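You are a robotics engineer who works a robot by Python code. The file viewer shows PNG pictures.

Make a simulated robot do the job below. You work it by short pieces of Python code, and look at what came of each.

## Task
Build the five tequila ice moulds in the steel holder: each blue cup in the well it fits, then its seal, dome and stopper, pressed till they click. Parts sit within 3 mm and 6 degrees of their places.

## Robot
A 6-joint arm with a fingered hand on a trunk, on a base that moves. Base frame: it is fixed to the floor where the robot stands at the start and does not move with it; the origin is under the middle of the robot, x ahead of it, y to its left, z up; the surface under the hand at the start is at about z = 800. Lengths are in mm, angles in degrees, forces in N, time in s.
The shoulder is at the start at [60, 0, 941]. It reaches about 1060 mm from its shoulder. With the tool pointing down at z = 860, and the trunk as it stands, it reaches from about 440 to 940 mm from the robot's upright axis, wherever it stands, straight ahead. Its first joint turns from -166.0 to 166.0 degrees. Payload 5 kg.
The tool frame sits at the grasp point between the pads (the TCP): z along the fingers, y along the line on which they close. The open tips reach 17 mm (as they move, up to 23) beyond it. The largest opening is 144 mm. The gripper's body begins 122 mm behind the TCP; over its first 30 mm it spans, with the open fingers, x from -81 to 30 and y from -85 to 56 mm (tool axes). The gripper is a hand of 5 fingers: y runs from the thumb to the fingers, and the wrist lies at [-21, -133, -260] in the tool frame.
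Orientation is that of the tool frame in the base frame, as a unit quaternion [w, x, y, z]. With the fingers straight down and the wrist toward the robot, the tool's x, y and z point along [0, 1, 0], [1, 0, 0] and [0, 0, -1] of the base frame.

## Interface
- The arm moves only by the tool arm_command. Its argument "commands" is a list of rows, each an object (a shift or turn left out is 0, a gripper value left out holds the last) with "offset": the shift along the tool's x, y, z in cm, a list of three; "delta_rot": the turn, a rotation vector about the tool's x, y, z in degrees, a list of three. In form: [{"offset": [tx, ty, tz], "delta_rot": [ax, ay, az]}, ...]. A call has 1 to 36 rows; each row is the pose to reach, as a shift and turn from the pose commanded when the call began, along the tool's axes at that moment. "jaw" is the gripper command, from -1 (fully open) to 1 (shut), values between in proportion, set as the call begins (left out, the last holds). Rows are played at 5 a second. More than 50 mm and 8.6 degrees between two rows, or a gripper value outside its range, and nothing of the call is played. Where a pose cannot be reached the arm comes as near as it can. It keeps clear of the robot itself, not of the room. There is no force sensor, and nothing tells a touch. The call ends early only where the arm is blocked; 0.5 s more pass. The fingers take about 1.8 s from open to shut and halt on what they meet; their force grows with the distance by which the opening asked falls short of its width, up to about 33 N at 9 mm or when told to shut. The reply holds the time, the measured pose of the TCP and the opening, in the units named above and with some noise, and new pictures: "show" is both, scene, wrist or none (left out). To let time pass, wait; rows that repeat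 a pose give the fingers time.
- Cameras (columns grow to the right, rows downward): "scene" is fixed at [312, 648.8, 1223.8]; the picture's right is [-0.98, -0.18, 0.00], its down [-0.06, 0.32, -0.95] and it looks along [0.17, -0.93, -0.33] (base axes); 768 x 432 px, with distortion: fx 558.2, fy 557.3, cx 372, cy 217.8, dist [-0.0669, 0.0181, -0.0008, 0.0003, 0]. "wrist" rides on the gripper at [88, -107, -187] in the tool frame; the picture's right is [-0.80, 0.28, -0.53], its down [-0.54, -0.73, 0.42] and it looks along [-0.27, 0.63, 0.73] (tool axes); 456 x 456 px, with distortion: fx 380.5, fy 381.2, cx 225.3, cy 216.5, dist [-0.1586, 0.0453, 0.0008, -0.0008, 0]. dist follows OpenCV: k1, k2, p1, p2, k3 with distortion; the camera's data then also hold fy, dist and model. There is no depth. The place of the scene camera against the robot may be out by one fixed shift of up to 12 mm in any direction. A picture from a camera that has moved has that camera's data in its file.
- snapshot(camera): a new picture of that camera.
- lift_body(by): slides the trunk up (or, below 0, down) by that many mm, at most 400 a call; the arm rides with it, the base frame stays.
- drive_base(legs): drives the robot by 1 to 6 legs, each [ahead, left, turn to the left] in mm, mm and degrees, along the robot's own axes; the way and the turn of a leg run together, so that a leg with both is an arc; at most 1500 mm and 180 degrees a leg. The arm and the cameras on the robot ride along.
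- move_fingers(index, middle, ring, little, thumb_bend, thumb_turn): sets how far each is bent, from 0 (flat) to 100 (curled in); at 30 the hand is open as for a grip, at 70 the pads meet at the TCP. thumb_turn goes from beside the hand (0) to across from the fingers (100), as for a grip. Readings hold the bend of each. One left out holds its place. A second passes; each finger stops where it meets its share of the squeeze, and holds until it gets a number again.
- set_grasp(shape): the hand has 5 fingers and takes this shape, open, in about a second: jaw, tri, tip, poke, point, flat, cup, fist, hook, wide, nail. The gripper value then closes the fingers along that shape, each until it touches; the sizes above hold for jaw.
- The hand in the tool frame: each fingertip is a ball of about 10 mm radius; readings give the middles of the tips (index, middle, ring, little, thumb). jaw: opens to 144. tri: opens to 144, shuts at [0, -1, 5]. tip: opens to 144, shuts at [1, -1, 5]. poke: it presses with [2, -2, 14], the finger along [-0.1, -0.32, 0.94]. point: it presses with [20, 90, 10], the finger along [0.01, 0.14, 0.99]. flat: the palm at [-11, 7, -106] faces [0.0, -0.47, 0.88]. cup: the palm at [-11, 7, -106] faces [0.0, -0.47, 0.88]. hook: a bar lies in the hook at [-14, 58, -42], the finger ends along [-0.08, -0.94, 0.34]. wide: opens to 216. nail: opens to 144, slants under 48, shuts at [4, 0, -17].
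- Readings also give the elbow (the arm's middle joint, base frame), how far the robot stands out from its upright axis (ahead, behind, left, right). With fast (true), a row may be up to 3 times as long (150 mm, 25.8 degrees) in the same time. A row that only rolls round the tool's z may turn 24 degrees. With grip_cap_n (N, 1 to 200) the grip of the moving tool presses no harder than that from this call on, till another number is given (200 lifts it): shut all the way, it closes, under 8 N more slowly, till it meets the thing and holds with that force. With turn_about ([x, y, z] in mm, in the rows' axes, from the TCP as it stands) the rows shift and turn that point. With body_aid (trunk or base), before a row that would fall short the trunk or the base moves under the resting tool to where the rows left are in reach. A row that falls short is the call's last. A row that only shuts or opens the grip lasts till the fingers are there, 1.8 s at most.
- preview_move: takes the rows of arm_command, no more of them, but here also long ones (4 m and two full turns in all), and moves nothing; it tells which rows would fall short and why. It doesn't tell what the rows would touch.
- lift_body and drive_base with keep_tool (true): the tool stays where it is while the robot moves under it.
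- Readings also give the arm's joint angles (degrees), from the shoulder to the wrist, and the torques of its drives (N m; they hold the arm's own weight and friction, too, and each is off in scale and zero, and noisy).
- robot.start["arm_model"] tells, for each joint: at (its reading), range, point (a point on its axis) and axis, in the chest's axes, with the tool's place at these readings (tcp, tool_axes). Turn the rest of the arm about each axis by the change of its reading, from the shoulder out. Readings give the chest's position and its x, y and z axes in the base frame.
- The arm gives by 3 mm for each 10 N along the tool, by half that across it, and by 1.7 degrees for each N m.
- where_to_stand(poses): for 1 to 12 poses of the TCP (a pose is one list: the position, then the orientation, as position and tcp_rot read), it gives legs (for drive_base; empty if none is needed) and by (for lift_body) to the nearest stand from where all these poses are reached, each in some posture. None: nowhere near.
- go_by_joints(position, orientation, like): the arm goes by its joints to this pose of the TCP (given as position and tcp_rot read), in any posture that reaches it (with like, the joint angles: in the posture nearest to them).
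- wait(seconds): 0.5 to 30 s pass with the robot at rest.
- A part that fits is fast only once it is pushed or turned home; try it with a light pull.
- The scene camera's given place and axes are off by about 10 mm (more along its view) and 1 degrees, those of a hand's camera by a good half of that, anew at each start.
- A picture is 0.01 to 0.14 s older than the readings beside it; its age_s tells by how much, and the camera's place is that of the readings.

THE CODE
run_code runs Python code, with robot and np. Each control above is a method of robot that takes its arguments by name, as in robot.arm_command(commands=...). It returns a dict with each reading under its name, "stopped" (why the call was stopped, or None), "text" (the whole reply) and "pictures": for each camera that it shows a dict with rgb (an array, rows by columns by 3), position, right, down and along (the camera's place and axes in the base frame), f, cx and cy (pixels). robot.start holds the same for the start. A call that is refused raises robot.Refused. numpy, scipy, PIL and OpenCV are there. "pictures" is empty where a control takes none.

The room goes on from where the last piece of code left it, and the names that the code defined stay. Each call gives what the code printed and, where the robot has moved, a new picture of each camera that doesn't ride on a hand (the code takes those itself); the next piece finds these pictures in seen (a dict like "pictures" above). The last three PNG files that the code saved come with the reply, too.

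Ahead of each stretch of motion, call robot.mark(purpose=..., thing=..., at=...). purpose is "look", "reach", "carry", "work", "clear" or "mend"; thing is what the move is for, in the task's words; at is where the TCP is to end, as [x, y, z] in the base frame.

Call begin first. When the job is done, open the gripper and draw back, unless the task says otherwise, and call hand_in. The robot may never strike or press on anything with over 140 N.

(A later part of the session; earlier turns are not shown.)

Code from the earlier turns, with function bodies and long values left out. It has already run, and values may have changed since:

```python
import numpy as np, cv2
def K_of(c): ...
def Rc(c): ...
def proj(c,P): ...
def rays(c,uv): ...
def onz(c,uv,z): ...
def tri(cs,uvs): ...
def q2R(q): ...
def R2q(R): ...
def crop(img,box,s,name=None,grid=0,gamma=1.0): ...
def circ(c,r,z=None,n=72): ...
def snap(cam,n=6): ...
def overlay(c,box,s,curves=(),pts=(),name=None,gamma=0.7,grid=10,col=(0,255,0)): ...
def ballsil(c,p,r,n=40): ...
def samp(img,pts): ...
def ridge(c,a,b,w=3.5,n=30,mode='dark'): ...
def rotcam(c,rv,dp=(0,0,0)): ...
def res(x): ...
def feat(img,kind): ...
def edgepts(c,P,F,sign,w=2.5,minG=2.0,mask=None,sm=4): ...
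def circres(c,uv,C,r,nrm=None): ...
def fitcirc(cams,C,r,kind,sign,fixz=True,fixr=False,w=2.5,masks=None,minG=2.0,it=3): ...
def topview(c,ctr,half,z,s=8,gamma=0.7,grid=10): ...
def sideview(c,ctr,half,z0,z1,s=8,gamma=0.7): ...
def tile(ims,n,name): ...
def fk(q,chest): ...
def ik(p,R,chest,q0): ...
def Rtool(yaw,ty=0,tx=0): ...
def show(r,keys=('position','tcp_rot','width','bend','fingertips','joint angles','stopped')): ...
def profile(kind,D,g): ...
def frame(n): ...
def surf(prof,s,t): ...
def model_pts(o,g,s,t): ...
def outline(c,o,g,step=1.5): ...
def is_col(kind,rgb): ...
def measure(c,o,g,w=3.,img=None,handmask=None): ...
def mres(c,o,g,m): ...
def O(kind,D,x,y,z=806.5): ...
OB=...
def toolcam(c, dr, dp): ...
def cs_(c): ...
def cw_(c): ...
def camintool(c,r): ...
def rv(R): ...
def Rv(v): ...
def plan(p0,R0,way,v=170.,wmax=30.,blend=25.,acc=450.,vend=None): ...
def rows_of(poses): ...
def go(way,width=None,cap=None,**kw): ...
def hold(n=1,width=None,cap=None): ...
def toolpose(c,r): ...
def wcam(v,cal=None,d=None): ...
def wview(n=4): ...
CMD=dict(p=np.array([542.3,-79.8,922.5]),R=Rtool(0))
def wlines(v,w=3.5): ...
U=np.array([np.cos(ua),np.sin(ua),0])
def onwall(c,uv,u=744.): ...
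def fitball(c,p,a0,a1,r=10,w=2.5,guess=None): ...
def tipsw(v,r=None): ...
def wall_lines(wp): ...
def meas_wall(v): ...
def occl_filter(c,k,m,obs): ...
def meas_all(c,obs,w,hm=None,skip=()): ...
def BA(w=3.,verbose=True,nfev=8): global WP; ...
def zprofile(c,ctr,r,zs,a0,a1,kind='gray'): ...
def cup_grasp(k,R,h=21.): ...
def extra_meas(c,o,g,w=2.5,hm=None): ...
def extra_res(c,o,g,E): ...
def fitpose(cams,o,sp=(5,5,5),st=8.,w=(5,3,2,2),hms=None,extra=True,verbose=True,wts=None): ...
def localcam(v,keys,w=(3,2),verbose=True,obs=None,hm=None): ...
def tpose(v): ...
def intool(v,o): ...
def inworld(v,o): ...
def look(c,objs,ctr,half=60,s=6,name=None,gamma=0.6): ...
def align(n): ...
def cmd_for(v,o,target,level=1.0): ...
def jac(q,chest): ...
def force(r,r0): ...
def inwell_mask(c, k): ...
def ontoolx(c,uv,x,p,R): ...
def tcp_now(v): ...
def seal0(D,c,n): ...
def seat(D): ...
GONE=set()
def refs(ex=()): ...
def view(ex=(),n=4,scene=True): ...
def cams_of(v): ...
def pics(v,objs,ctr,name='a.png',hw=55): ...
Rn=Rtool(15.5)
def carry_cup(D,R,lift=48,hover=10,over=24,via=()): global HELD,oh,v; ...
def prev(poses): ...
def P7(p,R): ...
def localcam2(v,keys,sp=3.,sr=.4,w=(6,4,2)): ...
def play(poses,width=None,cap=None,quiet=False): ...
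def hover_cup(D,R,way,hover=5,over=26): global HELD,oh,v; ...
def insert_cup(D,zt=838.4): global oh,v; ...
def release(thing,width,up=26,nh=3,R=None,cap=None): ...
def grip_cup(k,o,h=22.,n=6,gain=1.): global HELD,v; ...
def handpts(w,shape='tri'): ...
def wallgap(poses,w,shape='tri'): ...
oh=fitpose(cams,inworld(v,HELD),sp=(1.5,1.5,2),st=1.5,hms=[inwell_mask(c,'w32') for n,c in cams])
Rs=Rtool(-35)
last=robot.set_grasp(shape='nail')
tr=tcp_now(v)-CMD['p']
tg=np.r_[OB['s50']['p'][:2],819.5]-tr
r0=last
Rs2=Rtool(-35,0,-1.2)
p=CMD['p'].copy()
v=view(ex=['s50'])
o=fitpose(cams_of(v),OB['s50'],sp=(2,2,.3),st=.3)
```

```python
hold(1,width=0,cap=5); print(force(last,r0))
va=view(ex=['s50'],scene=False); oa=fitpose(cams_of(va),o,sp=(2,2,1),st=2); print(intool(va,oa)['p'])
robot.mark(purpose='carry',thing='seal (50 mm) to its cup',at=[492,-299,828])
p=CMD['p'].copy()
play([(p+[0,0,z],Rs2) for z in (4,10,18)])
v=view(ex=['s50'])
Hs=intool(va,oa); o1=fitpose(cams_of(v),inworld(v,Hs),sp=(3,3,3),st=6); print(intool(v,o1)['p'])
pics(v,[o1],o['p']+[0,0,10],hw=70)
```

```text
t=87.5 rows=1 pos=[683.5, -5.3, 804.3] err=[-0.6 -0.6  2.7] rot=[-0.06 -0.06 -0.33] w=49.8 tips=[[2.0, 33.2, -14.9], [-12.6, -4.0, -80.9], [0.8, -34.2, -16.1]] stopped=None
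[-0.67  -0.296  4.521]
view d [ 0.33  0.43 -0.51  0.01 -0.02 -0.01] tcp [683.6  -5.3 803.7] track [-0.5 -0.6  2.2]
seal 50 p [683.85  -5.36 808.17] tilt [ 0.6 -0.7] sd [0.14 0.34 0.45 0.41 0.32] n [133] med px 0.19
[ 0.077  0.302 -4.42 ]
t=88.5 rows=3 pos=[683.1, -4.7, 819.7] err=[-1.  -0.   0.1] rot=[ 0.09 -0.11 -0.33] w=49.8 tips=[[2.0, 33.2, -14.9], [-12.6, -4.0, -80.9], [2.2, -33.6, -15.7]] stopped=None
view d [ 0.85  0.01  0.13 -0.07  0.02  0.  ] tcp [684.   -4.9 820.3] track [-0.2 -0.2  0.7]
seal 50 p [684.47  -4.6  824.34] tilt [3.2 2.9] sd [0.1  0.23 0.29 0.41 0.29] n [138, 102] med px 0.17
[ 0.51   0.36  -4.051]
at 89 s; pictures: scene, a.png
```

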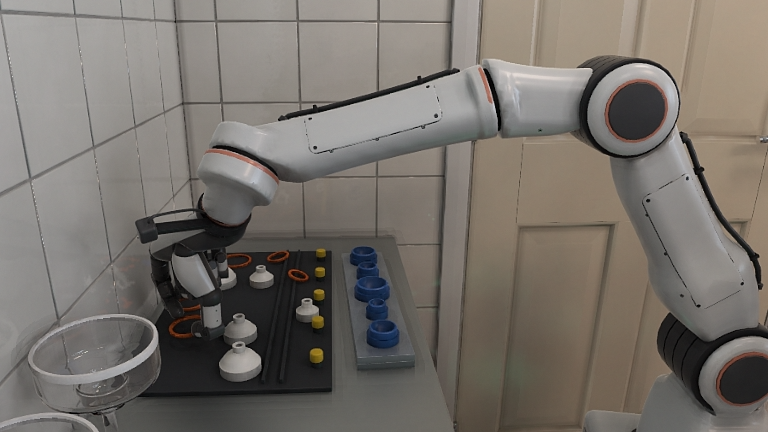

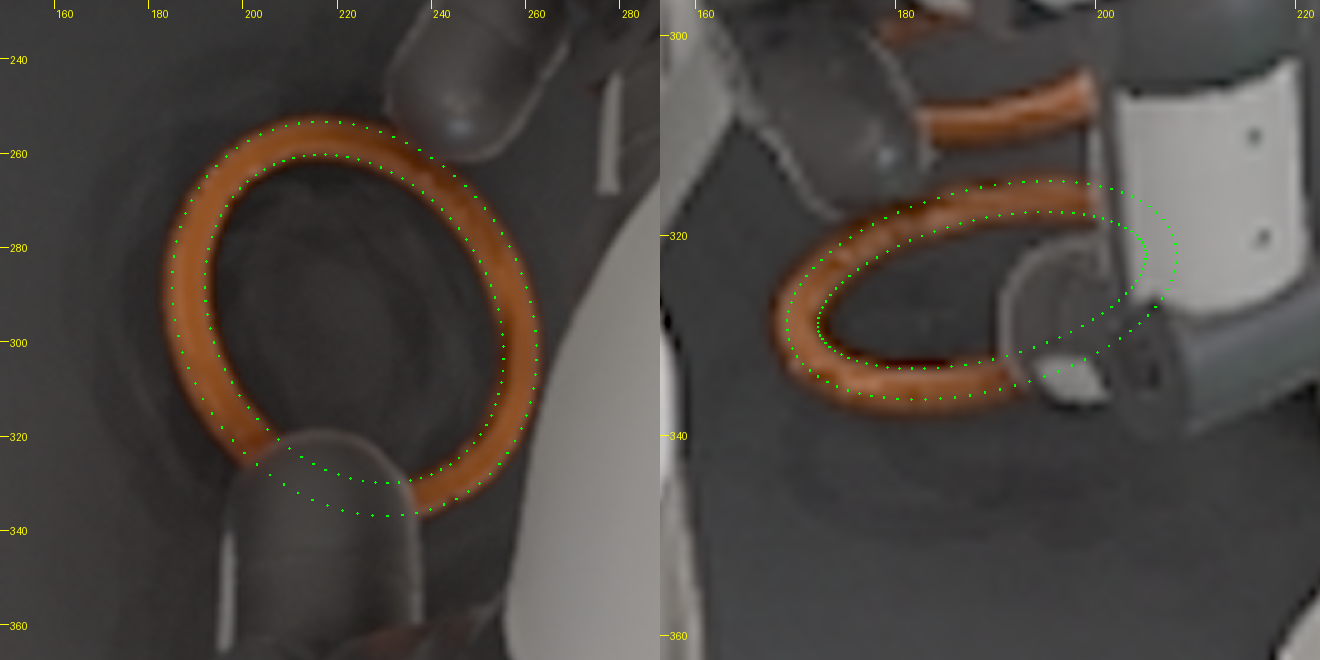

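```python
HELD=intool(v,o1); GONE.add('s50'); ZW=809.5
for D in (32,38,44,50,56): seat(D)
def level_R(R,n_tool):
    return align(R@n_tool)@R
def hover_seal(D,way,R,hover=6,v_=150):
    global v,oh,HELD
    c=OB['c%d'%D]; Rl=level_R(R,HELD['n']); tgt=c['p']+[0,0,29.6+hover]-Rl@HELD['p']+[0,0,-1.2]
    go(list(way)+[(tgt+[0,0,18],Rl),(tgt,Rl)],blend=20,v=v_,acc=300)
    seal_view(D,sp=(3,3,3),st=8)
def seal_view(D,sp=(1.5,1.5,1.5),st=4):
    global v,oh,HELD
    c=OB['c%d'%D]
    v=view(); oh=fitpose(cams_of(v),inworld(v,HELD),sp=sp,st=st); HELD=intool(v,oh); print('in tool',HELD['p'],HELD['n'],'to cup',(c['p']-oh['p']).round(2)); pics(v,[oh,c],oh['p'])
a=CMD['p'].copy()
hover_seal(50,[(a+[0,0,40],None),(np.array([600,-130,863]),Rtool(-12))],Rn)
```

```text
t=92.8 rows=16 pos=[491.2, -299.2, 839.7] err=[-1.   0.3 -0.1] rot=[-0.06  0.3  -0.28] w=49.7 tips=[[2.0, 33.2, -14.9], [-12.6, -4.0, -80.9], [1.4, -34.8, -17.0]] stopped=None
view d [-0.48 -0.35 -0.27  0.03 -0.   -0.03] tcp [ 490.5 -299.6  839.6] track [-1.7 -0.1 -0.2]
seal 50 p [ 491.73 -300.13  842.11] tilt [-1.3  2.6] sd [0.16 0.07 0.21 0.31 0.36] n [138, 159] med px 0.13
in tool [-0.621  1.092 -2.541] [ 0.125  0.022 -0.992] to cup [  0.64   0.86 -32.61]
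at 93 s; pictures: scene, a.png
```

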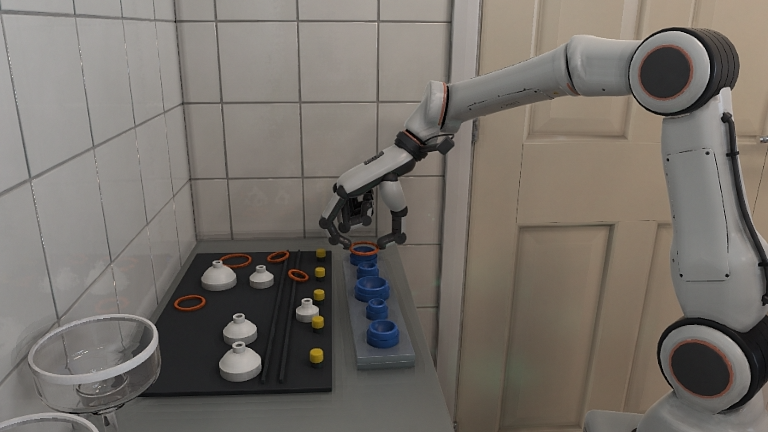

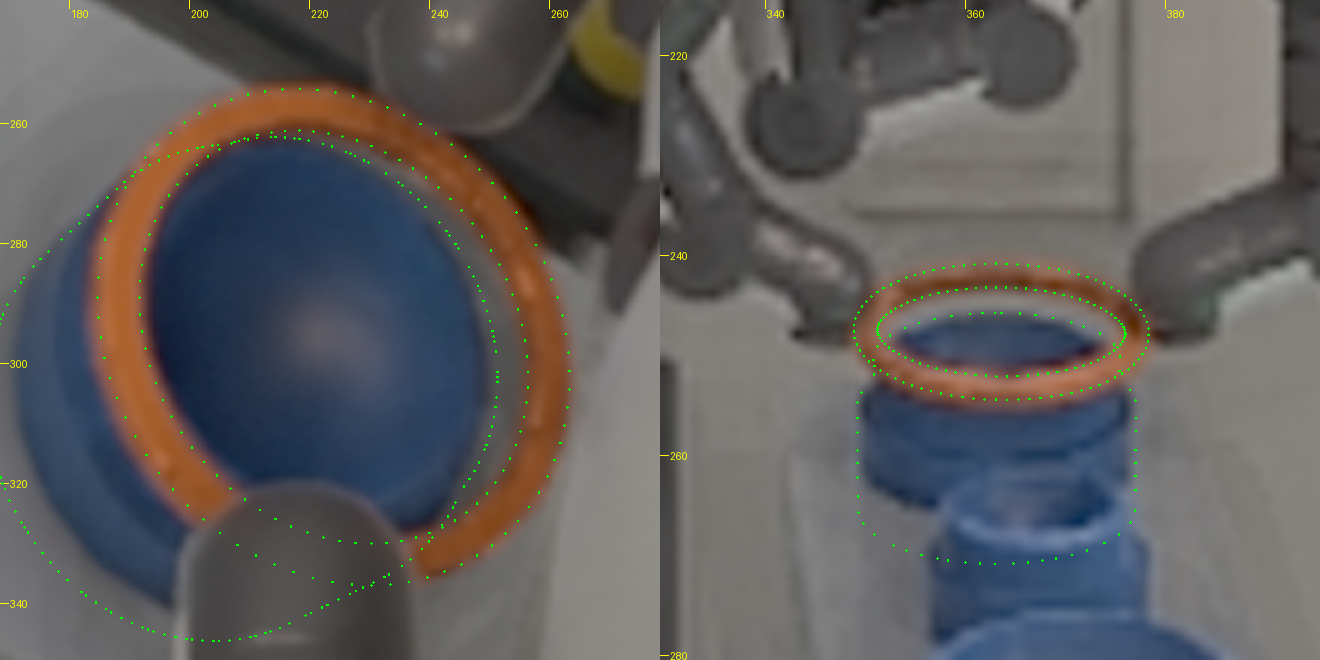

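```python
def colmask(c,kind,d=2):
    m=is_col(kind,c['rgb']).astype(np.uint8); return cv2.dilate(m,np.ones((2*d+1,2*d+1),np.uint8))>0
def thumbmask(v):
    c=wcam(v); p,R=tpose(v); m=np.zeros((456,456),np.uint8); t=np.array(v['r']['fingertips'][4])
    P=[ballsil(c,R@t+p,12.5),ballsil(c,R@(t+[0,-25,-15])+p,14)]
    cv2.fillConvexPoly(m,cv2.convexHull(np.round(np.concatenate(P)).astype(np.int32)),1); return m>0
def fit_cup(v,D,use_scene=False,sp=(.6,.6,.4)):
    cams=cams_of(v)[:2 if use_scene else 1]
    hms=[inwell_mask(c,'w%d'%D)|colmask(c,'seal',2 if n=='W' else 1)|(thumbmask(v) if n=='W' else False) for n,c in cams]
    return fitpose(cams,dict(OB['c%d'%D],p=np.r_[OB['w%d'%D]['p'][:2],ZW]),sp=sp,st=.3,hms=hms,w=(3,3,2),extra=False)
oc=fit_cup(v,50); print(OB['c50']['p'])
c=wcam(v); im=overlay(c,(165,245,275,350),8,[oc['M'][0]['E']],(),'a.png',gamma=.55)
Sx=snap('scene',8); crop(Sx['rgb'],(315,215,415,275),12,'b.png',10,0.55);
```

```text
cup 50 p [ 491.68 -298.59  809.18] tilt [-0.  0.] sd [0.38 0.4  0.36 0.3  0.3 ] n [7] med px 0.15
[ 492.374 -299.269  809.5  ]
at 93 s; pictures: a.png, b.png
```

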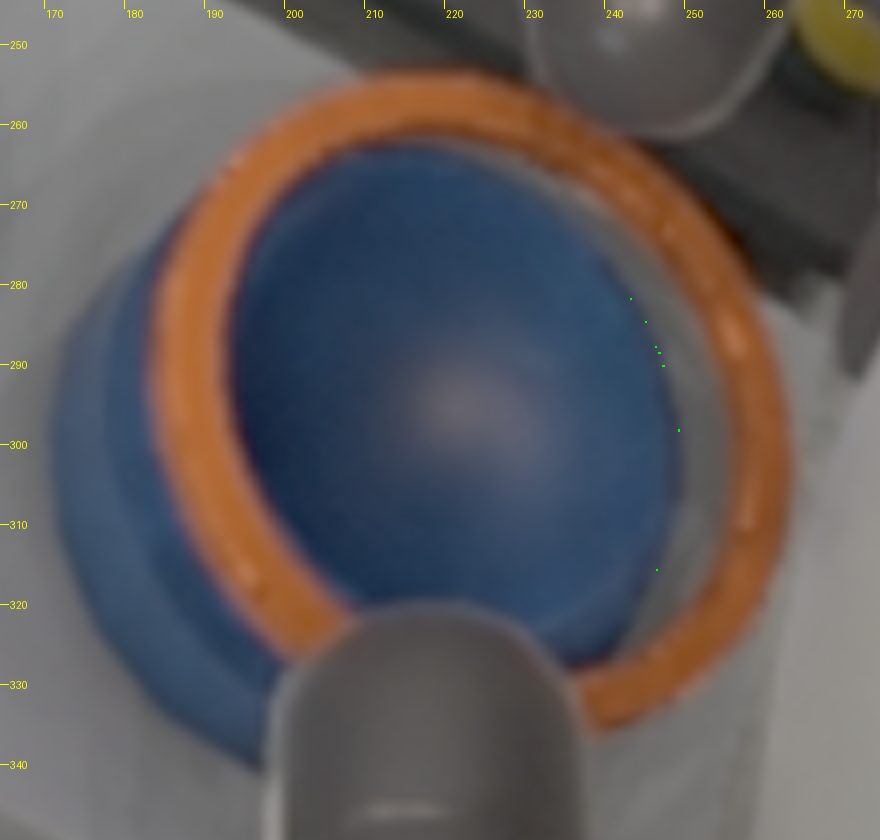

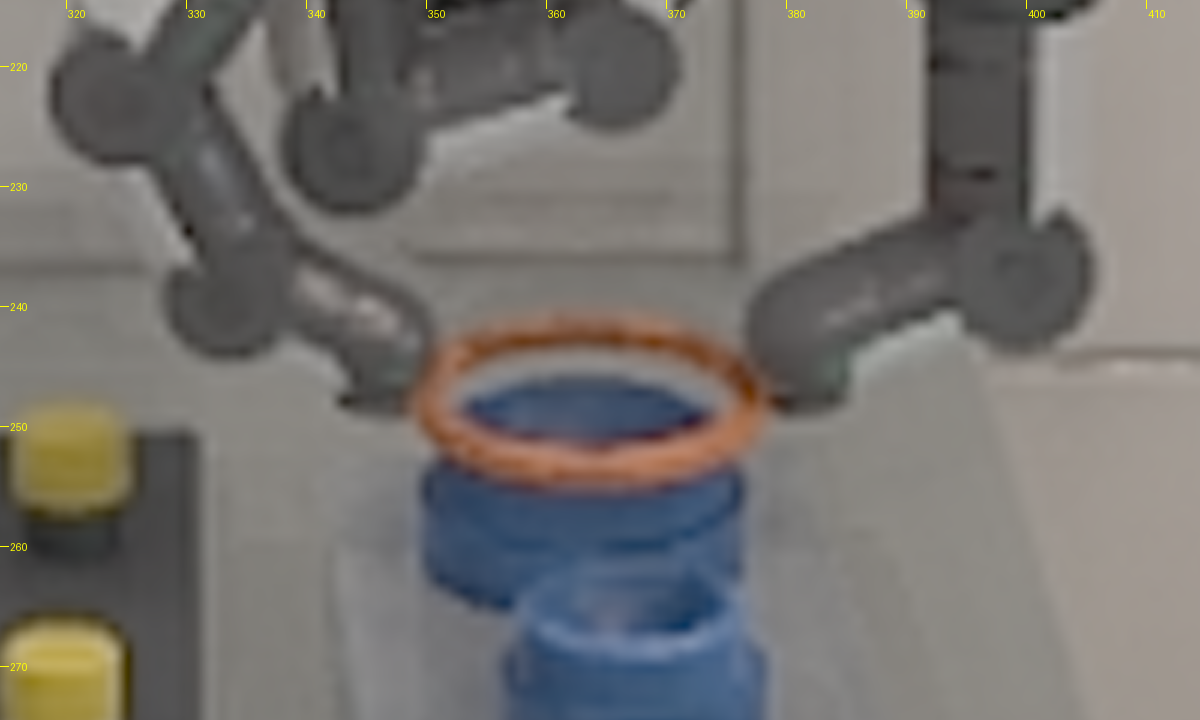

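```python
r0=last; ctr=np.array([492.1,-298.9,0])
p,R=cmd_for(v,oh,ctr+[0,0,839.5],0.9); print(p-CMD['p'])
play([(p+[0,0,z],R) for z in (1.5,0,-2.5,-5.5)]); print(force(last,r0))
seal_view(50)
```

```text
[ 0.313  1.331 -2.56 ]
t=94.1 rows=4 pos=[491.5, -297.3, 831.9] err=[-1.   0.9  0.1] rot=[ 0.12  0.09 -0.2 ] w=49.7 tips=[[2.0, 33.2, -14.9], [-12.6, -4.0, -80.9], [1.4, -34.8, -17.0]] stopped=None
[-1.095  1.179  0.292]
view d [ 0.11  0.03  0.   -0.02  0.05 -0.06] tcp [ 491.6 -297.6  831.6] track [-1.   0.6 -0.2]
seal 50 p [ 492.66 -298.28  834.2 ] tilt [-0.   0.3] sd [0.19 0.07 0.27 0.42 0.44] n [117, 90] med px 0.17
in tool [-0.611  0.931 -2.671] [ 0.126  0.028 -0.992] to cup [ -0.28  -0.99 -24.7 ]
at 94 s; pictures: scene, a.png
```

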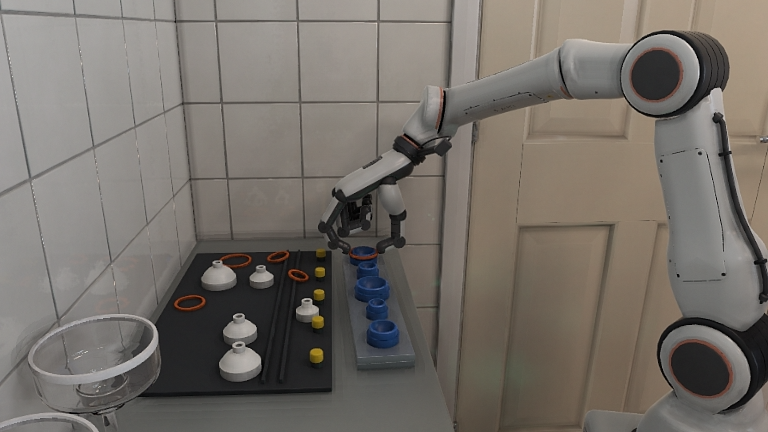

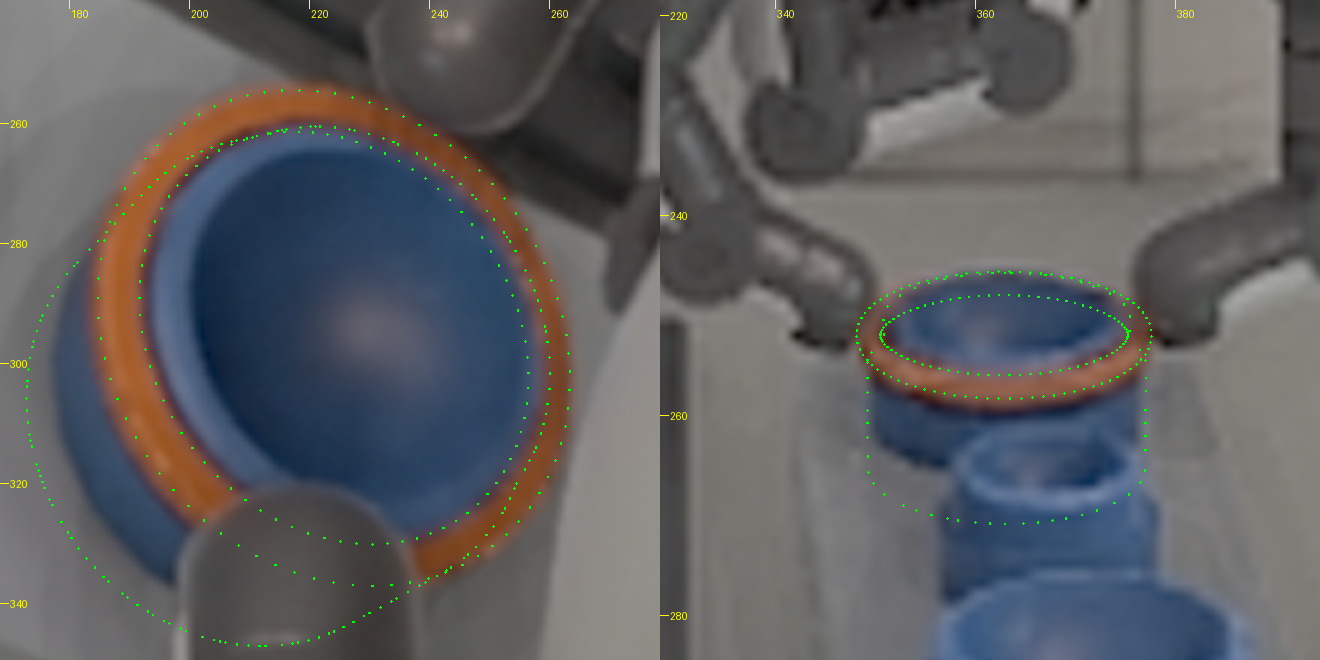

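```python
robot.mark(purpose='work',thing='press the seal (50 mm) home',at=[492,-298,827])
p=CMD['p']+[-0.3,-0.6,0]; R=CMD['R']
play([(p+[0,0,z],R) for z in (-2.5,-5,-8)]); print(force(last,r0))
seal_view(50,sp=(1.5,1.5,3))
```

```text
t=94.9 rows=3 pos=[490.9, -298.8, 826.1] err=[-1.3 -0.   2.3] rot=[-0.04  0.08 -0.36] w=45.6 tips=[[1.9, 32.5, -14.9], [-12.6, -4.0, -80.9], [1.4, -34.8, -17.0]] stopped=None
[-0.256 -0.122  3.522]
view d [ 0.86  0.1   0.65  0.01 -0.01 -0.02] tcp [ 491.7 -298.9  826.6] track [-0.6 -0.1  2.9]
seal 50 p [ 492.65 -299.76  830.33] tilt [-1.   0.6] sd [0.22 0.08 0.29 0.67 0.52] n [86, 76] med px 0.17
in tool [-0.604  0.811 -3.783] [ 0.134  0.015 -0.991] to cup [ -0.27   0.49 -20.83]
at 95 s; pictures: scene, a.png
```

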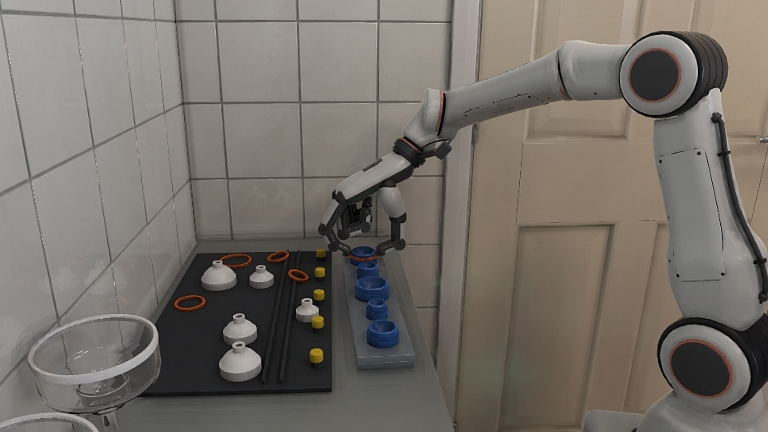

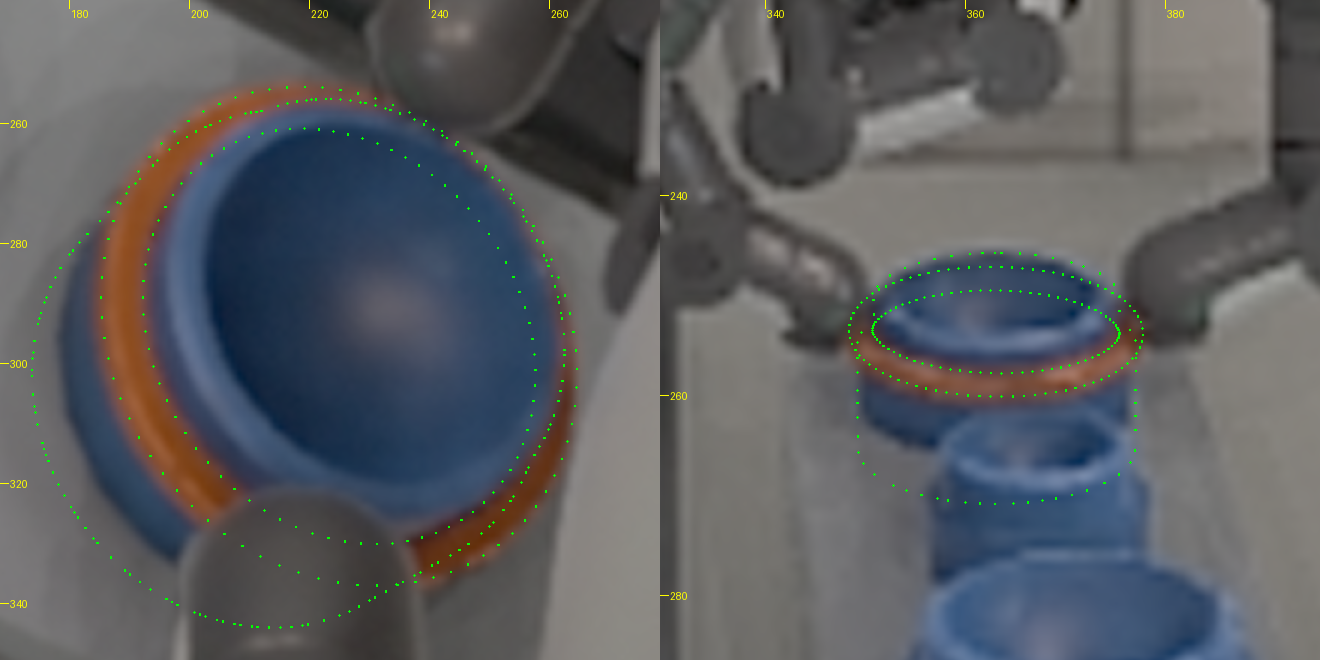

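```python
p=CMD['p'].copy(); R=CMD['R']
play([(p+[0,0,z],R) for z in (-2.5,-5,-5)],width=0,cap=10); print(force(last,r0))
seal_view(50,sp=(1.5,1.5,3)); Sa=v['S']; va=v
robot.mark(purpose='work',thing='light pull on the seal (50 mm)',at=[492,-298,831])
play([(p+[0,0,z],R) for z in (0,4,7.5)],width=0,cap=5); print(force(last,r0))
seal_view(50,sp=(1.5,1.5,3))
tile([crop(S['rgb'],(340,232,390,272),12,None,10,0.55) for S in (Sa,v['S'])],2,'b.png')
```

```text
t=95.7 rows=3 pos=[491.8, -298.3, 825.0] err=[-0.4  0.5  6.2] rot=[-0.16 -0.28 -0.15] w=43.3 tips=[[1.6, 32.0, -15.8], [-13.1, -4.5, -82.8], [1.4, -34.7, -18.6]] stopped=None
[-0.056 -0.242 12.016]
view d [ 0.18 -0.71  0.41  0.05  0.01 -0.14] tcp [ 492.1 -299.3  825.2] track [-0.2 -0.5  6.4]
seal 50 p [ 492.76 -299.63  830.29] tilt [-1.   0.5] sd [0.24 0.08 0.29 0.76 0.54] n [80, 74] med px 0.16
in tool [ 0.068  0.735 -5.132] [ 0.13   0.018 -0.991] to cup [ -0.39   0.36 -20.79]
t=96.8 rows=3 pos=[489.0, -298.1, 832.5] err=[-3.2  0.7  1.2] rot=[ 0.12  0.1  -0.36] w=45.5 tips=[[2.8, 33.3, -14.5], [-13.1, -4.5, -82.8], [1.0, -33.6, -16.9]] stopped=None
[-0.13   0.543 -0.511]
view d [ 1.65 -0.81 -0.42 -0.05  0.04 -0.05] tcp [ 491.3 -299.2  832. ] track [-1.  -0.4  0.8]
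seal 50 p [ 493.06 -299.31  835.95] tilt [0.2 3.4] sd [0.17 0.07 0.25 0.4  0.41] n [140, 118] med px 0.17
in tool [-0.064  1.789 -3.928] [ 0.176  0.045 -0.983] to cup [ -0.68   0.04 -26.45]
at 97 s; pictures: scene, a.png, b.png
```

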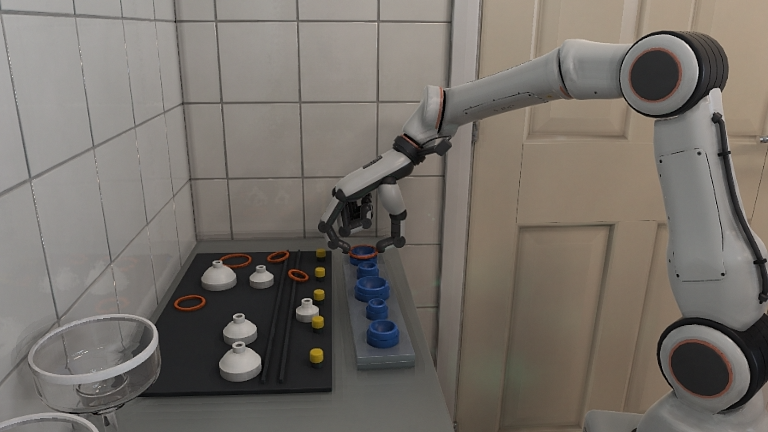

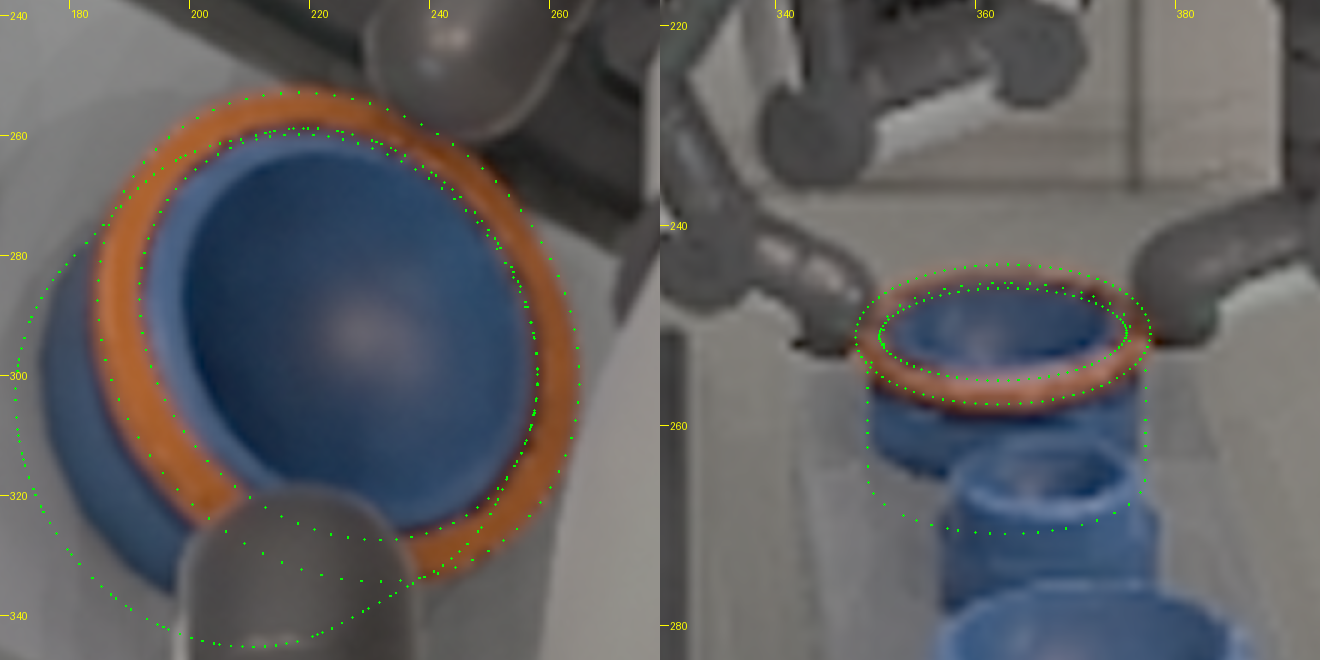

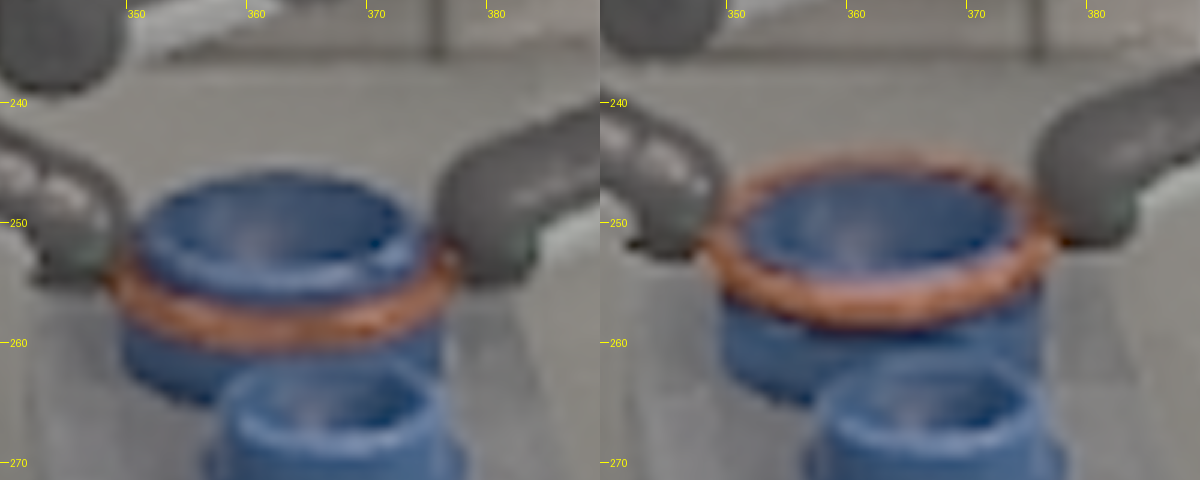

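```python
robot.mark(purpose='work',thing='press the seal (50 mm) home again',at=[492,-298,825])
play([(p+[0,0,z],R) for z in (4,0,-4,-8,-11,-11)],width=0,cap=16); print(force(last,r0))
seal_view(50,sp=(1.5,1.5,3)); Sa=v['S']
robot.mark(purpose='work',thing='light pull on the seal (50 mm)',at=[492,-298,829])
play([(p+[0,0,z],R) for z in (-4,2,5)],width=0,cap=5); print(force(last,r0))
seal_view(50,sp=(1.5,1.5,3))
tile([crop(S['rgb'],(340,232,390,272),12,None,10,0.55) for S in (Sa,v['S'])],2,'b.png')
```

```text
t=98.1 rows=6 pos=[491.6, -299.2, 824.2] err=[-0.6 -0.4 11.4] rot=[-0.02 -0.66 -0.24] w=43.8 tips=[[1.8, 31.7, -16.2], [-13.1, -4.5, -82.8], [2.0, -34.3, -17.7]] stopped=None
[-1.753 -0.715 22.53 ]
view d [ 0.43 -0.58  0.05  0.    0.09 -0.13] tcp [ 492.2 -299.8  824.3] track [-0.1 -1.  11.5]
seal 50 p [ 492.51 -299.94  830.19] tilt [-0.8  0.3] sd [0.24 0.08 0.29 0.78 0.53] n [83, 75] med px 0.16
in tool [ 0.434  0.519 -5.902] [ 0.124  0.026 -0.992] to cup [ -0.14   0.67 -20.69]
t=99.0 rows=3 pos=[489.4, -299.3, 829.3] err=[-2.8 -0.5  0.5] rot=[-0.11 -0.02 -0.3 ] w=43.1 tips=[[1.5, 33.6, -16.3], [-13.1, -4.5, -82.8], [2.0, -34.3, -17.7]] stopped=None
[-0.881 -0.053 -0.635]
view d [ 1.06 -0.12 -0.03  0.05  0.08 -0.07] tcp [ 490.5 -299.3  828.9] track [-1.7 -0.5  0.1]
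seal 50 p [ 491.71 -299.22  833.57] tilt [0.1 1.6] sd [0.19 0.07 0.28 0.44 0.45] n [108, 82] med px 0.16
in tool [ 0.33   1.314 -4.656] [ 0.147  0.036 -0.989] to cup [  0.66  -0.05 -24.07]
at 99 s; pictures: scene, a.png, b.png
```

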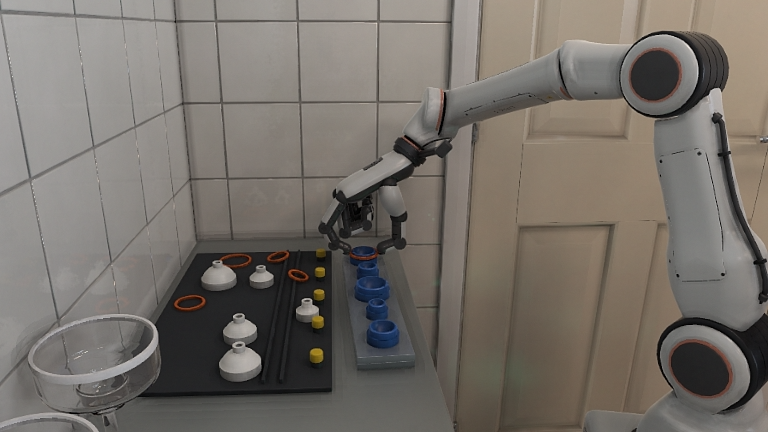

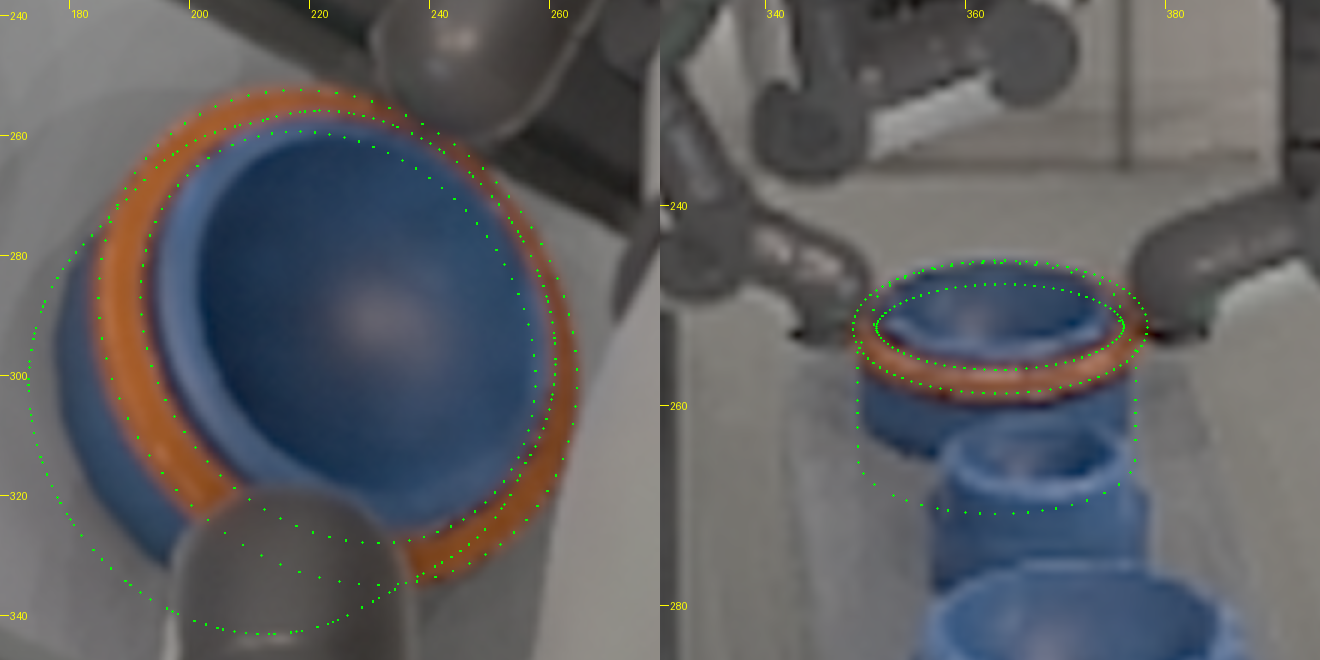

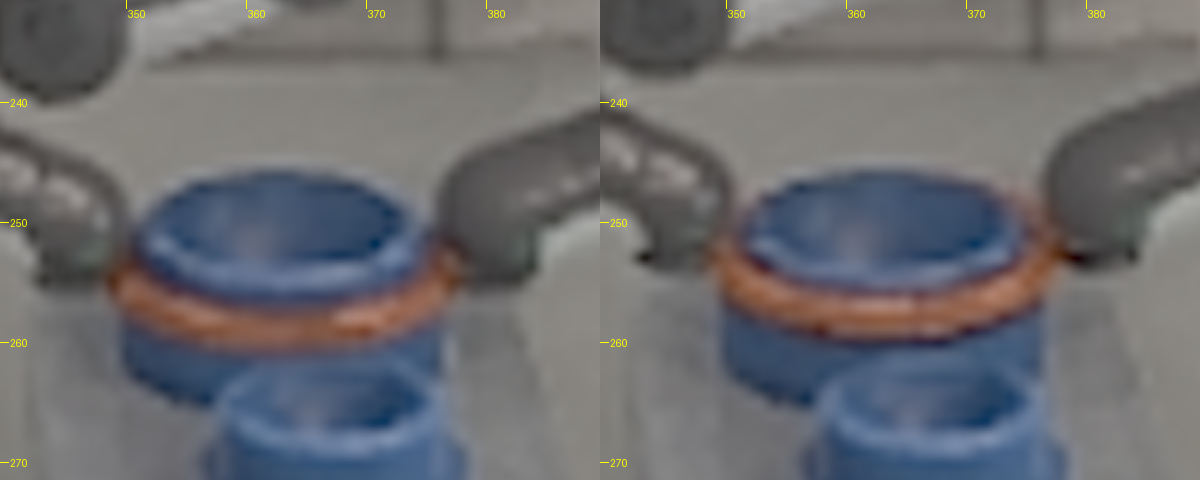

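```python
def handpts(w,shape='tri'):
    h=w/2
    L=[(20,45,-113,14),(-6,47,-113,12),(88,-115,-197,18),(-36,25,-58,10),(-36,-5,-58,10),(-60,10,-68,10),(-70,35,-110,12),(5,-60,-70,16)]
    if shape=='nail': L+=[(1,h+10,-14,10),(5,h+31,-24,9),(10,h+47,-55,11),(0,-h-10,-15,11),(0,-h-42,-22,12),(-10,38,-52,10)]
    else: L+=[(12,h+10,5,10),(16,h+23.5,-12,9),(18,h+30,-47,11),(0,-h-10,4,11),(2,-h-30,-21,11)]
    if shape=='tri': L+=[(-12,h+10,5,10),(-12,h+27,-12,9),(-10,h+47,-44,11)]
    return np.array(L,float)
def wallgap(poses,w,shape='tri'):
    H=handpts(w,shape); g=np.array([744.5-((H[:,:3]@R.T+p)@U+H[:,3]) for p,R in poses]); i=np.unravel_index(g.argmin(),g.shape)
    return float(round(g.min(),1)),int(i[0]),int(i[1])
robot.mark(purpose='carry',thing='seal (50 mm) onto its cup',at=[492,-299,826])
play([(p+[0,0,z],R) for z in (2,0.5)])
release('seal (50 mm)',57,up=34,nh=2)
SEALED={50}
OB['s50']=dict(kind='seal',D=50,p=OB['c50']['p']+[0,0,20.7]); GONE.add('s50')
Rs=Rtool(-20,0,-1.2); s=OB['s56']['p']
robot.mark(purpose='reach',thing='seal (56 mm)',at=[734,-275,812])
a=CMD['p']
ps=plan(a,CMD['R'],[(np.r_[s[:2]+0.12*(a-s)[:2],858],Rs),(np.r_[s[:2],838],Rs),(np.r_[s[:2],820],Rs)],blend=22,wmax=38,v=160)
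print(len(ps),wallgap(ps,57,'nail')); play(ps)
v=view(ex=['s56']); o=fitpose(cams_of(v),OB['s56'],sp=(2,2,.3),st=.3); print(intool(v,o)['p'])
o50=fitpose(cams_of(v)[1:],OB['s50'],sp=(.5,.5,3),st=3)
pics(v,[o],o['p']+[0,0,10],hw=70); look(cs_(v['S']),[],OB['s50']['p'],25,12,'b.png');
```

```text
t=100.0 rows=2 pos=[491.3, -299.0, 825.0] err=[-0.9 -0.2  0.7] rot=[-0.02 -0.09 -0.3 ] w=43.2 tips=[[1.5, 33.6, -16.3], [-12.3, -4.5, -81.5], [2.0, -34.3, -17.7]] stopped=None
t=102.3 rows=5 pos=[491.1, -297.6, 859.6] err=[-1.1  1.2  1.3] rot=[-0.11 -0.02 -0.3 ] w=56.8 tips=[[0.7, 38.5, -7.7], [-12.9, -4.2, -66.9], [2.0, -40.3, -8.6]] stopped=None
11 (23.6, 10, 10)
t=105.0 rows=11 pos=[732.8, -273.7, 820.2] err=[-0.8  1.1  0.2] rot=[ 0.15  0.1  -0.2 ] w=56.8 tips=[[0.7, 38.5, -7.7], [-12.9, -4.2, -66.9], [2.0, -40.3, -8.6]] stopped=None
view d [ 0.27  1.48  0.13  0.01  0.   -0.07] tcp [ 732.6 -272.5  820.4] track [-0.9  2.3  0.4]
seal 56 p [ 733.39 -275.36  807.49] tilt [0.1 0. ] sd [0.12 0.14 0.21 0.23 0.2 ] n [138, 88] med px 0.13
[-2.414  1.445 12.891]
seal 50 p [ 492.32 -299.29  830.43] tilt [-0.2  0.8] sd [0.32 0.49 0.69 1.13 1.78] n [96] med px 0.11
at 105 s; pictures: scene, a.png, b.png
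```

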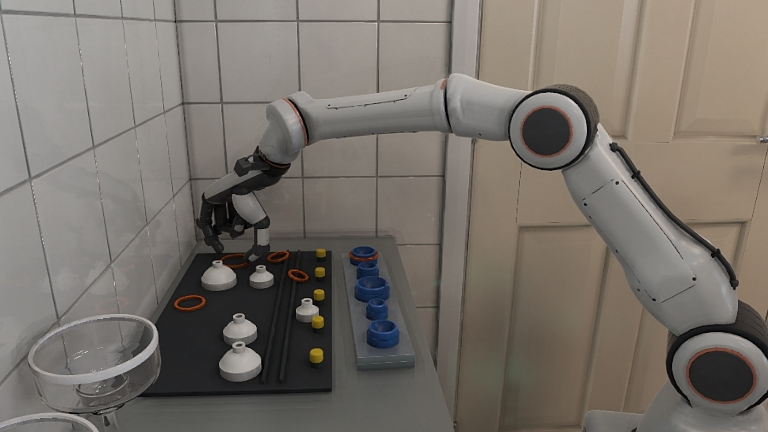

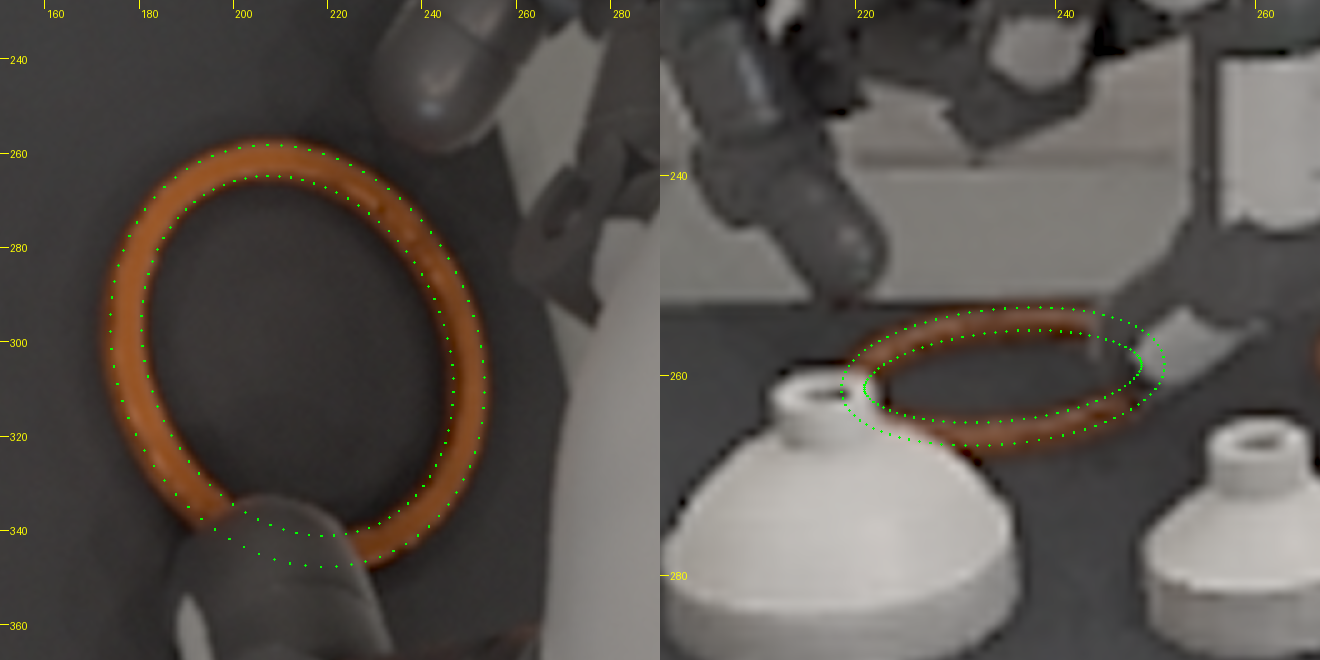

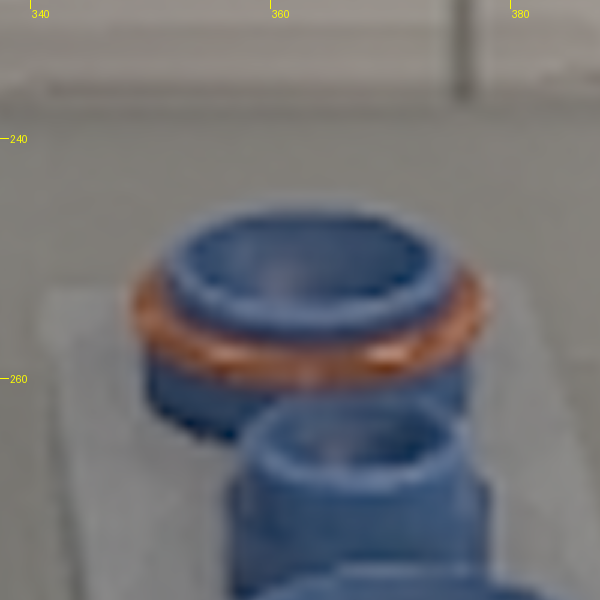

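```python
def tipmid(r=None):
    t=np.array((r or last)['fingertips']); return (t[0]+t[4])/2
r0=last; R=CMD['R']
d=intool(v,o)['p']-np.array([1.0,-0.3,0]); d=R@np.r_[d[:2],0]; d[2]=0
p=CMD['p']+d; dz=812.0-tcp_now(v)[2]
play([(p+[0,0,z],R) for z in (dz*.25,dz*.7,dz)]); print(force(last,r0))
v=view(ex=['s56'],scene=False); o=fitpose(cams_of(v),OB['s56'],sp=(2,2,.3),st=.3); print(intool(v,o)['p'])
d=intool(v,o)['p']-np.array([1.0,-0.3,0]); d=R@np.r_[d[:2],0]; d[2]=0
p=CMD['p']+0.6*d; dz=803.0-tcp_now(v)[2]
play([(p+[0,0,z],R) for z in (dz*.3,dz*.6,dz*.85,dz)],width=51.5); print(force(last,r0))
v=view(ex=['s56']); o=fitpose(cams_of(v),OB['s56'],sp=(2,2,.3),st=.3); print(intool(v,o)['p'])
pics(v,[],o['p']+[0,0,10],hw=70)
```

```text
t=105.9 rows=3 pos=[733.1, -278.2, 812.8] err=[-0.9  0.4  1.2] rot=[ 0.15  0.1  -0.2 ] w=56.8 tips=[[0.7, 38.5, -7.7], [-12.9, -4.2, -66.9], [-0.6, -39.5, -9.1]] stopped=None
[-2.057  0.164  3.681]
view d [ 0.69  1.14  0.18  0.01 -0.01 -0.09] tcp [ 733.8 -277.1  813.1] track [-0.2  1.5  1.5]
seal 56 p [ 733.12 -275.2   807.65] tilt [ 0.1 -0.1] sd [0.12 0.16 0.24 0.23 0.2 ] n [141] med px 0.21
[ 1.51  -1.429  5.436]
t=107.2 rows=4 pos=[731.5, -277.5, 809.5] err=[-2.   0.6  8. ] rot=[ 0.28 -0.08 -0.2 ] w=53.8 tips=[[1.0, 33.1, -11.0], [-12.8, -5.7, -80.4], [0.3, -36.3, -12.6]] stopped=None
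[-2.661  0.819 12.295]
view d [ 0.8   1.28 -0.29 -0.01  0.01 -0.09] tcp [ 732.5 -276.4  808.9] track [-1.   1.7  7.3]
seal 56 p [ 733.28 -275.33  807.47] tilt [ 0.1 -0.1] sd [0.12 0.14 0.21 0.23 0.19] n [135, 85] med px 0.16
[1.3   0.369 1.421]
at 107 s; pictures: scene, a.png
```

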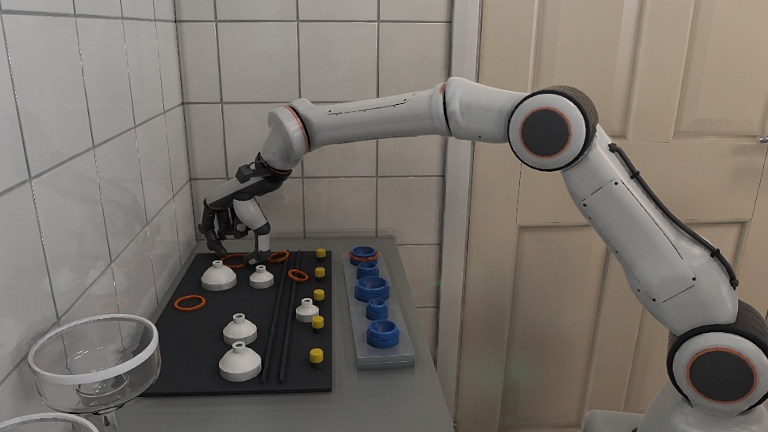

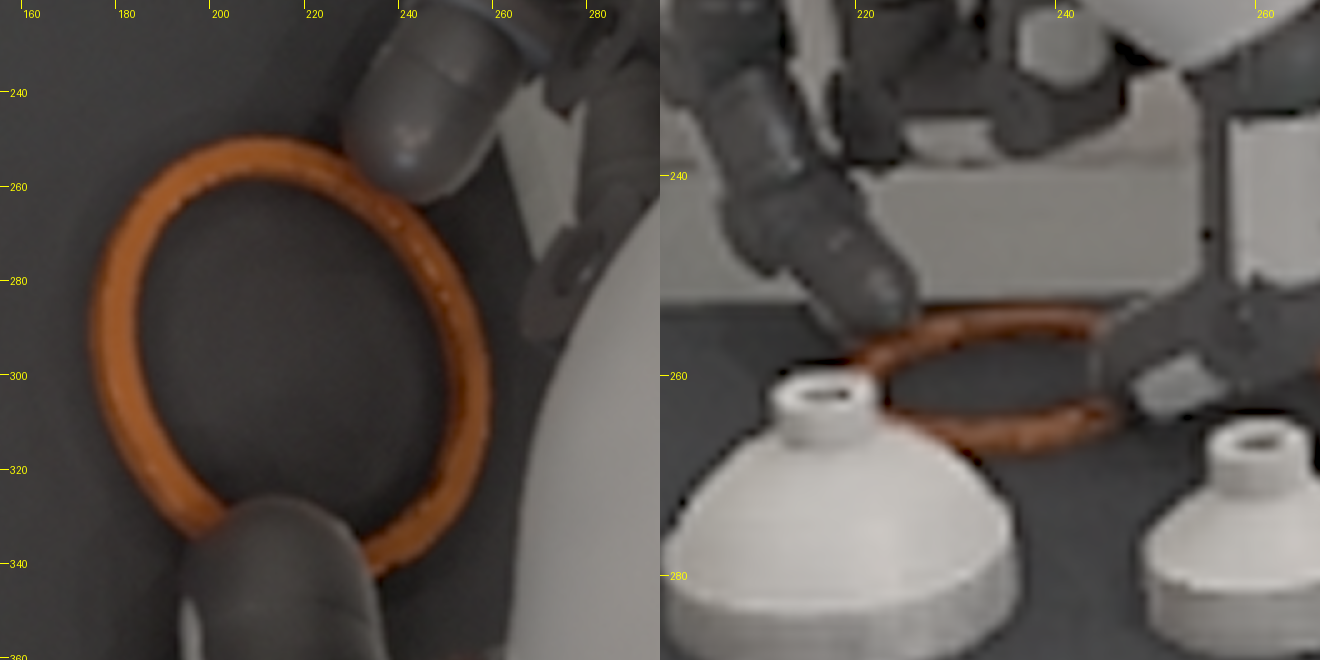

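```python
robot.mark(purpose='mend',thing='seal (56 mm), set the nails beside it',at=[733,-276,806])
p=CMD['p'].copy()
play([(p+[0,0,z],R) for z in (6,11,11,11,11,11)],width=52.3); print(force(last,r0))
v=view(ex=['s56']); o=fitpose(cams_of(v),OB['s56'],sp=(2,2,2),st=3); print(intool(v,o)['p'])
pics(v,[],o['p']+[0,0,10],hw=70)
```

```text
t=108.9 rows=6 pos=[731.8, -277.6, 811.7] err=[-1.7  0.5 -0.8] rot=[ 0.31  0.08 -0.2 ] w=51.4 tips=[[0.9, 36.0, -13.3], [-12.2, -5.4, -67.4], [1.0, -36.8, -13.2]] stopped=None
[ 0.584 -0.54  -0.344]
view d [ 1.52  0.56  0.27  0.01  0.   -0.11] tcp [ 733.3 -277.1  811.6] track [-0.2  1.  -0.9]
seal 56 p [ 734.76 -275.74  807.68] tilt [ 0.3 -0.3] sd [0.16 0.2  0.32 0.34 0.28] n [137, 83] med px 0.18
[1.753 0.851 3.992]
at 109 s; pictures: scene, a.png
```

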